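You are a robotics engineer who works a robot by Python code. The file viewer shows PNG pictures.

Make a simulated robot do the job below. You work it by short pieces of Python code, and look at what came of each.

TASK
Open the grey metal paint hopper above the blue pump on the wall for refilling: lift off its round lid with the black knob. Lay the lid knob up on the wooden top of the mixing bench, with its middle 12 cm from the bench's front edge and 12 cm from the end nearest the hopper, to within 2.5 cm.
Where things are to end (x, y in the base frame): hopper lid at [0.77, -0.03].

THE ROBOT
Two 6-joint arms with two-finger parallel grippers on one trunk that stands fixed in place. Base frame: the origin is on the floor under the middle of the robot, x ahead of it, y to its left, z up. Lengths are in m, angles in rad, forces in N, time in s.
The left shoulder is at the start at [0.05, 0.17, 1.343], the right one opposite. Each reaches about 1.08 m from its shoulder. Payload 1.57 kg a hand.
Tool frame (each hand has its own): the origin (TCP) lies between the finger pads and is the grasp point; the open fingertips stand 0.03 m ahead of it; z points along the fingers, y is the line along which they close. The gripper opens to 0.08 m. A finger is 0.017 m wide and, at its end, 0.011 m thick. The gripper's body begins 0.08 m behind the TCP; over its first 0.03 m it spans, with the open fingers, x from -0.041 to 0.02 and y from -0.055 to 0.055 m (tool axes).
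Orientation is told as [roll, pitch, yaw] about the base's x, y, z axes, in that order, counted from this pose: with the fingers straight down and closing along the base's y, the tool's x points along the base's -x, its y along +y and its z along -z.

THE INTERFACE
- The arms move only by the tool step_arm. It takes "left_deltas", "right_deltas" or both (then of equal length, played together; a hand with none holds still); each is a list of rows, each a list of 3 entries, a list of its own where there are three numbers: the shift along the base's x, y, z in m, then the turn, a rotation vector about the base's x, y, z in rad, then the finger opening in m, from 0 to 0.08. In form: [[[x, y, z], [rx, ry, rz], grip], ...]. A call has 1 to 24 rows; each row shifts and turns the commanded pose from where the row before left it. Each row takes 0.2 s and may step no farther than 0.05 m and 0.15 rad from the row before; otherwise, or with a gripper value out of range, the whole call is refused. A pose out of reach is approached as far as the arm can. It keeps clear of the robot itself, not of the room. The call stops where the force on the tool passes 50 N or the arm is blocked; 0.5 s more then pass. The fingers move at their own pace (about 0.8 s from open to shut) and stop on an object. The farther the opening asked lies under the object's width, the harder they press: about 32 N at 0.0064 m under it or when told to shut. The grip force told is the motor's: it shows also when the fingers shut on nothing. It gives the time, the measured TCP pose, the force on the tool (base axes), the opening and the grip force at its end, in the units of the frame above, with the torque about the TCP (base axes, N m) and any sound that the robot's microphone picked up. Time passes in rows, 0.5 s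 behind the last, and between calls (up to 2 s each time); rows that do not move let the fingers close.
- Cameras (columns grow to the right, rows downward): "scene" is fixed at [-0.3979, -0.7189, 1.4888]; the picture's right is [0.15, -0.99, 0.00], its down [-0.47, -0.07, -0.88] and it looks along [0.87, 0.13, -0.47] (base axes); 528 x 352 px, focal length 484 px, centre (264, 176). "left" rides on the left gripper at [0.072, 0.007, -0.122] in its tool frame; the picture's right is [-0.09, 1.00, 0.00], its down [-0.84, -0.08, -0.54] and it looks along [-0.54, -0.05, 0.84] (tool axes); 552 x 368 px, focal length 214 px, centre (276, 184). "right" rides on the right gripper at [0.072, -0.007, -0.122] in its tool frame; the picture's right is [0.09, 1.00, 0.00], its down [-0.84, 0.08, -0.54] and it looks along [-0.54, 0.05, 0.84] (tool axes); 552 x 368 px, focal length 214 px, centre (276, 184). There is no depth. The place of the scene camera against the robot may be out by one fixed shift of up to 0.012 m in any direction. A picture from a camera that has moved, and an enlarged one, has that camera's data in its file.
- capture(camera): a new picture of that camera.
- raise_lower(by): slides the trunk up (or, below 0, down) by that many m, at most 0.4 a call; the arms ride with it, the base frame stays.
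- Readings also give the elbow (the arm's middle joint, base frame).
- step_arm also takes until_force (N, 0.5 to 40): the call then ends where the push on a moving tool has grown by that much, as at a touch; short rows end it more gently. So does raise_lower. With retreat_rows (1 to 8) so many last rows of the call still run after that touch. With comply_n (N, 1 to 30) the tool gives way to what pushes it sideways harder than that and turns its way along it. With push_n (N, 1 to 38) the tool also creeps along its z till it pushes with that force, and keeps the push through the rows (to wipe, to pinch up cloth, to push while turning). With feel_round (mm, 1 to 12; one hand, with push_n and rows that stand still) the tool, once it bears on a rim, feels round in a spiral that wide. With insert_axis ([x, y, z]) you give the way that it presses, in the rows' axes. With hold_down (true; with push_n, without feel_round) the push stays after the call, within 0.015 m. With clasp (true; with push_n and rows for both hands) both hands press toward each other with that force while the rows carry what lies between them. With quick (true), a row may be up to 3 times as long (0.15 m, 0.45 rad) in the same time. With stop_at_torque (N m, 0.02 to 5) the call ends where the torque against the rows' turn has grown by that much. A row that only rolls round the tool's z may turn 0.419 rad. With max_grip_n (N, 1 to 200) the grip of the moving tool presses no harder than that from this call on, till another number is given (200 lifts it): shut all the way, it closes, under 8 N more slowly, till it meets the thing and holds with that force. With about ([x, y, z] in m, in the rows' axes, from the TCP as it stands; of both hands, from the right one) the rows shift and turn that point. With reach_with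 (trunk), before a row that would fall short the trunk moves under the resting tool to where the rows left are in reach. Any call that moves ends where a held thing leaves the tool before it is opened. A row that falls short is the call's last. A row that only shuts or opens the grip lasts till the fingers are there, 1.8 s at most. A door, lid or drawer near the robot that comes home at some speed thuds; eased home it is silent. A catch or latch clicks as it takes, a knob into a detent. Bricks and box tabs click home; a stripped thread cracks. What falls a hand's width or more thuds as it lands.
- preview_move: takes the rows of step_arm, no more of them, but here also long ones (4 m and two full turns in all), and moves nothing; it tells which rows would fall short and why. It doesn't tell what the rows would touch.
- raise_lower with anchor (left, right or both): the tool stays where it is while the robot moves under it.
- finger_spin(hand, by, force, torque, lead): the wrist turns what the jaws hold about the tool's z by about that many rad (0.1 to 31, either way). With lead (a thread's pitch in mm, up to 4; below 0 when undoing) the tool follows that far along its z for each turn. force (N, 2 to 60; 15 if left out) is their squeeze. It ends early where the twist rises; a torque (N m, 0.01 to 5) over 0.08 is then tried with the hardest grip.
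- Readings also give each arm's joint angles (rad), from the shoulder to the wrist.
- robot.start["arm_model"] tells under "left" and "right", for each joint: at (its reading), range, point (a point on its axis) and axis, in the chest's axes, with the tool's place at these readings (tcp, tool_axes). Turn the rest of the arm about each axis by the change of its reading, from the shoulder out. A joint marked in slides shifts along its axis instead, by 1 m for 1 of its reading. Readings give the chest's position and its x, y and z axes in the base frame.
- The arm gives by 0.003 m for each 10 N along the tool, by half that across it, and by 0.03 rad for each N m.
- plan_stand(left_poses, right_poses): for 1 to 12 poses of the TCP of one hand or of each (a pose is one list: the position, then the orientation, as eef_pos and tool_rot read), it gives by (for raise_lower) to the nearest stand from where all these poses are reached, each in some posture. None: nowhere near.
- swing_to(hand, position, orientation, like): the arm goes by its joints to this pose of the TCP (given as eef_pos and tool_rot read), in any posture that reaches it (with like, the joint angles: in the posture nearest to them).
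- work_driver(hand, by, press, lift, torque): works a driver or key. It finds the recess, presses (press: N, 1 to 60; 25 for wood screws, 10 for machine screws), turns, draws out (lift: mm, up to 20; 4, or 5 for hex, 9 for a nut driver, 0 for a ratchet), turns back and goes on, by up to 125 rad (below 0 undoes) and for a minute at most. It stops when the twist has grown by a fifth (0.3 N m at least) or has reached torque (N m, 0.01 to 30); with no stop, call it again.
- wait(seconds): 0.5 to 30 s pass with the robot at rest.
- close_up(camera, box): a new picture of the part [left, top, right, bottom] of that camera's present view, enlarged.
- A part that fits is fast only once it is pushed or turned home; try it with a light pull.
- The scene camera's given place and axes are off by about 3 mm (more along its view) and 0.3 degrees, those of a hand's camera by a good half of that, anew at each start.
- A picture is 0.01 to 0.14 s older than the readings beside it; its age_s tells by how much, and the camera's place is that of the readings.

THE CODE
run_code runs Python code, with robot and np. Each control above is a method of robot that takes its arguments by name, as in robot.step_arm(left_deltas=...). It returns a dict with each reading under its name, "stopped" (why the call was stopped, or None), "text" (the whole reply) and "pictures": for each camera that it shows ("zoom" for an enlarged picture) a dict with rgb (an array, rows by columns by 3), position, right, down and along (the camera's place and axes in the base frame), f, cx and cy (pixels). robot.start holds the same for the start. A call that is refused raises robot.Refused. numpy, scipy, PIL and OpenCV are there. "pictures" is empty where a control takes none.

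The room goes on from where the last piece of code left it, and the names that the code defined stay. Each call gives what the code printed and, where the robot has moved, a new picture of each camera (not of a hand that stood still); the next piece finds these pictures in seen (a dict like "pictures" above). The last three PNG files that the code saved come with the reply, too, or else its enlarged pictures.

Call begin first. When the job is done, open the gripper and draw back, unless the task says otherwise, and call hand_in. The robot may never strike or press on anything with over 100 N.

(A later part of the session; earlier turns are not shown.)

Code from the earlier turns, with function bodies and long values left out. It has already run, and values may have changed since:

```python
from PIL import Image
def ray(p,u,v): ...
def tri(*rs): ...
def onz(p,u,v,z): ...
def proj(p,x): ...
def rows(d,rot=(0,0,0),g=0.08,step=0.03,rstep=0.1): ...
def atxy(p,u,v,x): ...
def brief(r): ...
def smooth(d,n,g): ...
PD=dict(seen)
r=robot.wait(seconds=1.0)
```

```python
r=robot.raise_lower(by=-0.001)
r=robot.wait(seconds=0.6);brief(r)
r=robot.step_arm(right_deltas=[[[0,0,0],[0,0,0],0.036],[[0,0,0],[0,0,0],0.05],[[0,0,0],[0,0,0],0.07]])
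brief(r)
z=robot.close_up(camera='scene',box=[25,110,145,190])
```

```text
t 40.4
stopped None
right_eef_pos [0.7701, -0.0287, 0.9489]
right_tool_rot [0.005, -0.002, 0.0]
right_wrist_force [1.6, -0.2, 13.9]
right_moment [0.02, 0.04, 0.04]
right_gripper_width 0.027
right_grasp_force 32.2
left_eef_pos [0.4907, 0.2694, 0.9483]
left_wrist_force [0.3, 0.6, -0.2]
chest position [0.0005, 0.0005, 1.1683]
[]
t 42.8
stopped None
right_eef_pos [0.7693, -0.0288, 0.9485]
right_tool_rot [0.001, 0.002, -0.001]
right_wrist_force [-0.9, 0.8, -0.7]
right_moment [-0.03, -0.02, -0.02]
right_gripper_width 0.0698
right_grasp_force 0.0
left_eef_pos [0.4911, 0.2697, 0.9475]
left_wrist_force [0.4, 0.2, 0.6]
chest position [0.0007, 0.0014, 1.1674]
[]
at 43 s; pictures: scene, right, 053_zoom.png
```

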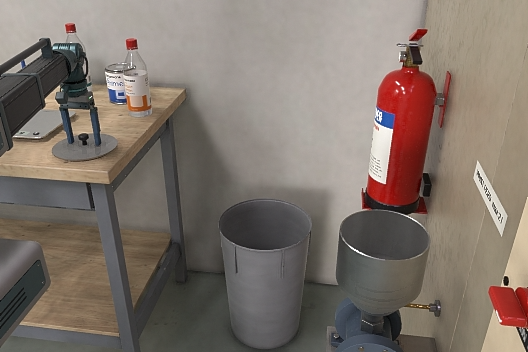

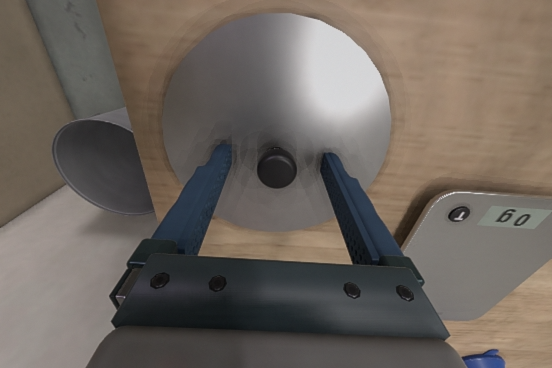

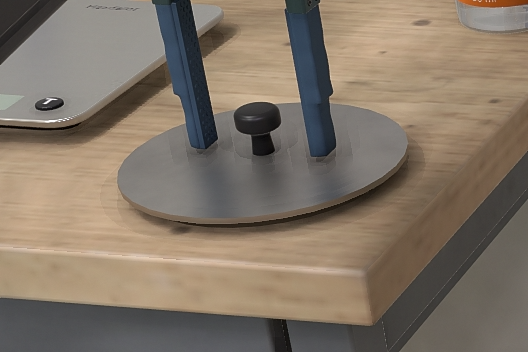

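```python
r=robot.raise_lower(by=0.17)
brief(r)
r=robot.step_arm(right_deltas=rows([-0.08,-0.02,0],g=0.08,step=0.02))
brief(r)
PE=r['pictures']
im=Image.fromarray(PE['right']['rgb']); im.resize((im.width*2,im.height*2),Image.LANCZOS).save('e_right.png')
```

```text
t 45.3
stopped None
right_eef_pos [0.7705, -0.0287, 1.118]
right_tool_rot [0.001, 0.002, -0.001]
right_wrist_force [0.9, 0.6, -0.4]
right_moment [0.02, -0.01, 0.0]
right_gripper_width 0.0698
right_grasp_force 0.0
left_eef_pos [0.4925, 0.2698, 1.1168]
left_wrist_force [-0.1, 0.3, 0.1]
chest position [0.001, 0.0006, 1.3384]
[]
t 46.6
stopped None
right_eef_pos [0.6897, -0.0489, 1.1175]
right_tool_rot [0.001, 0.0, -0.001]
right_wrist_force [-1.4, 0.1, 1.0]
right_moment [0.01, -0.01, 0.0]
right_gripper_width 0.0798
right_grasp_force 0.0
left_eef_pos [0.492, 0.2698, 1.1172]
left_wrist_force [0.5, -0.3, 0.7]
chest position [0.0013, 0.0005, 1.3379]
[]
Traceback (most recent call last):
  File "code17", line 7, in <module>
    im=Image.fromarray(PE['right']['rgb']); im.resize((im.width*2,im.height*2),Image.LANCZOS).save('e_right.png')
                       ~~^^^^^^^^^
KeyError: 'right'
at 47 s; pictures: scene, right, left
```

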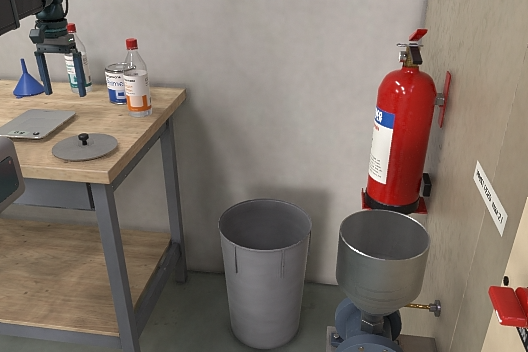

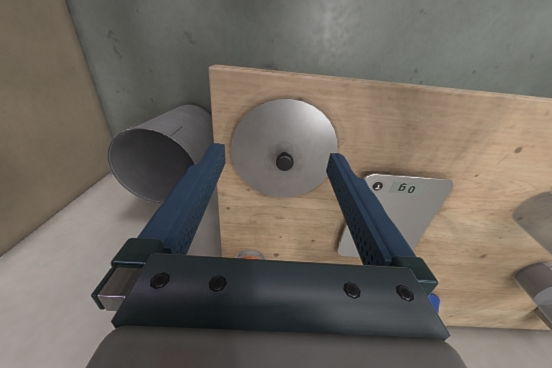

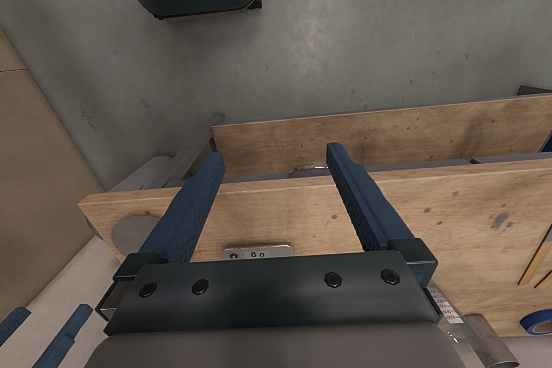

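```python
PE=dict(seen);q=PE['right']
k=onz(q,284.5,161,0.9365)
print('knob',k,tri(ray(q,284.5,161),ray(PE['scene'],84,137)))
print('front',[onz(q,u,v,0.9) for u,v in[(210,68),(400,86),(550,100)]])
print('end',[onz(q,u,v,0.9) for u,v in[(209,68),(213,135),(221,255)]])
pts=np.array([onz(q,u,v,0.912) for u,v in[(231,144),(288,98),(339,142),(282,197)]])
A=np.c_[2*pts[:,:2],np.ones(len(pts))];s=np.linalg.lstsq(A,(pts[:,:2]**2).sum(1),rcond=None)[0]
print('rim',s[:2],np.sqrt(s[2]+s[0]**2+s[1]**2))
r=robot.step_arm(right_deltas=rows([-0.17,-0.2,0],g=0.08,step=0.03))
brief(r)
```

```text
knob [ 0.7673 -0.0281  0.9365] (array([ 0.7642, -0.0272,  0.9406]), [0.0016172003816734436, 0.0016172003816733315])
front [array([ 0.6517, -0.1447,  0.9   ]), array([0.6491, 0.1286, 0.9   ]), array([0.6466, 0.3615, 0.9   ])]
end [array([ 0.6519, -0.1461,  0.9   ]), array([ 0.7492, -0.1468,  0.9   ]), array([ 1.0482, -0.147 ,  0.9   ])]
rim [ 0.7667 -0.0267] 0.08891686636660277
t 49.2
stopped None
right_eef_pos [0.5183, -0.2494, 1.1179]
right_tool_rot [0.001, 0.002, -0.001]
right_wrist_force [-0.2, -0.5, -0.1]
right_moment [-0.03, 0.0, 0.03]
right_gripper_width 0.0798
right_grasp_force 0.0
left_eef_pos [0.4908, 0.2687, 1.1179]
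left_wrist_force [0.0, -0.6, 1.4]
chest position [0.0014, 0.0001, 1.3383]
[]
at 49 s; pictures: scene, right
```

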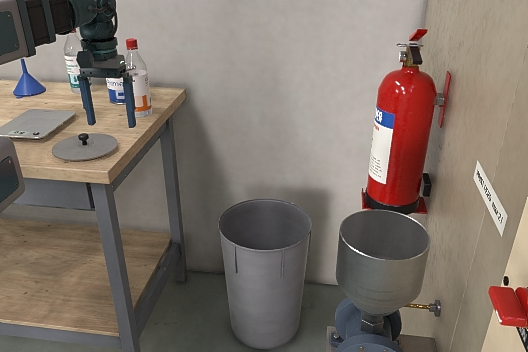

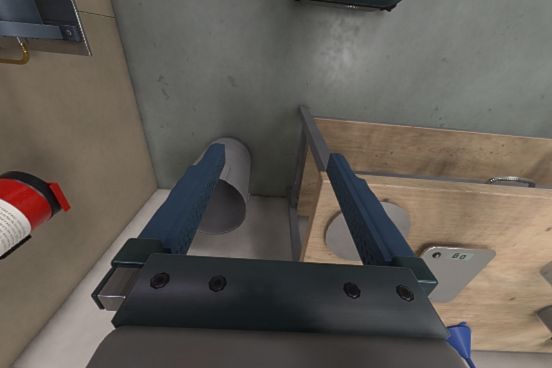

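Request:
hand_in()

```text
Handed in.
```

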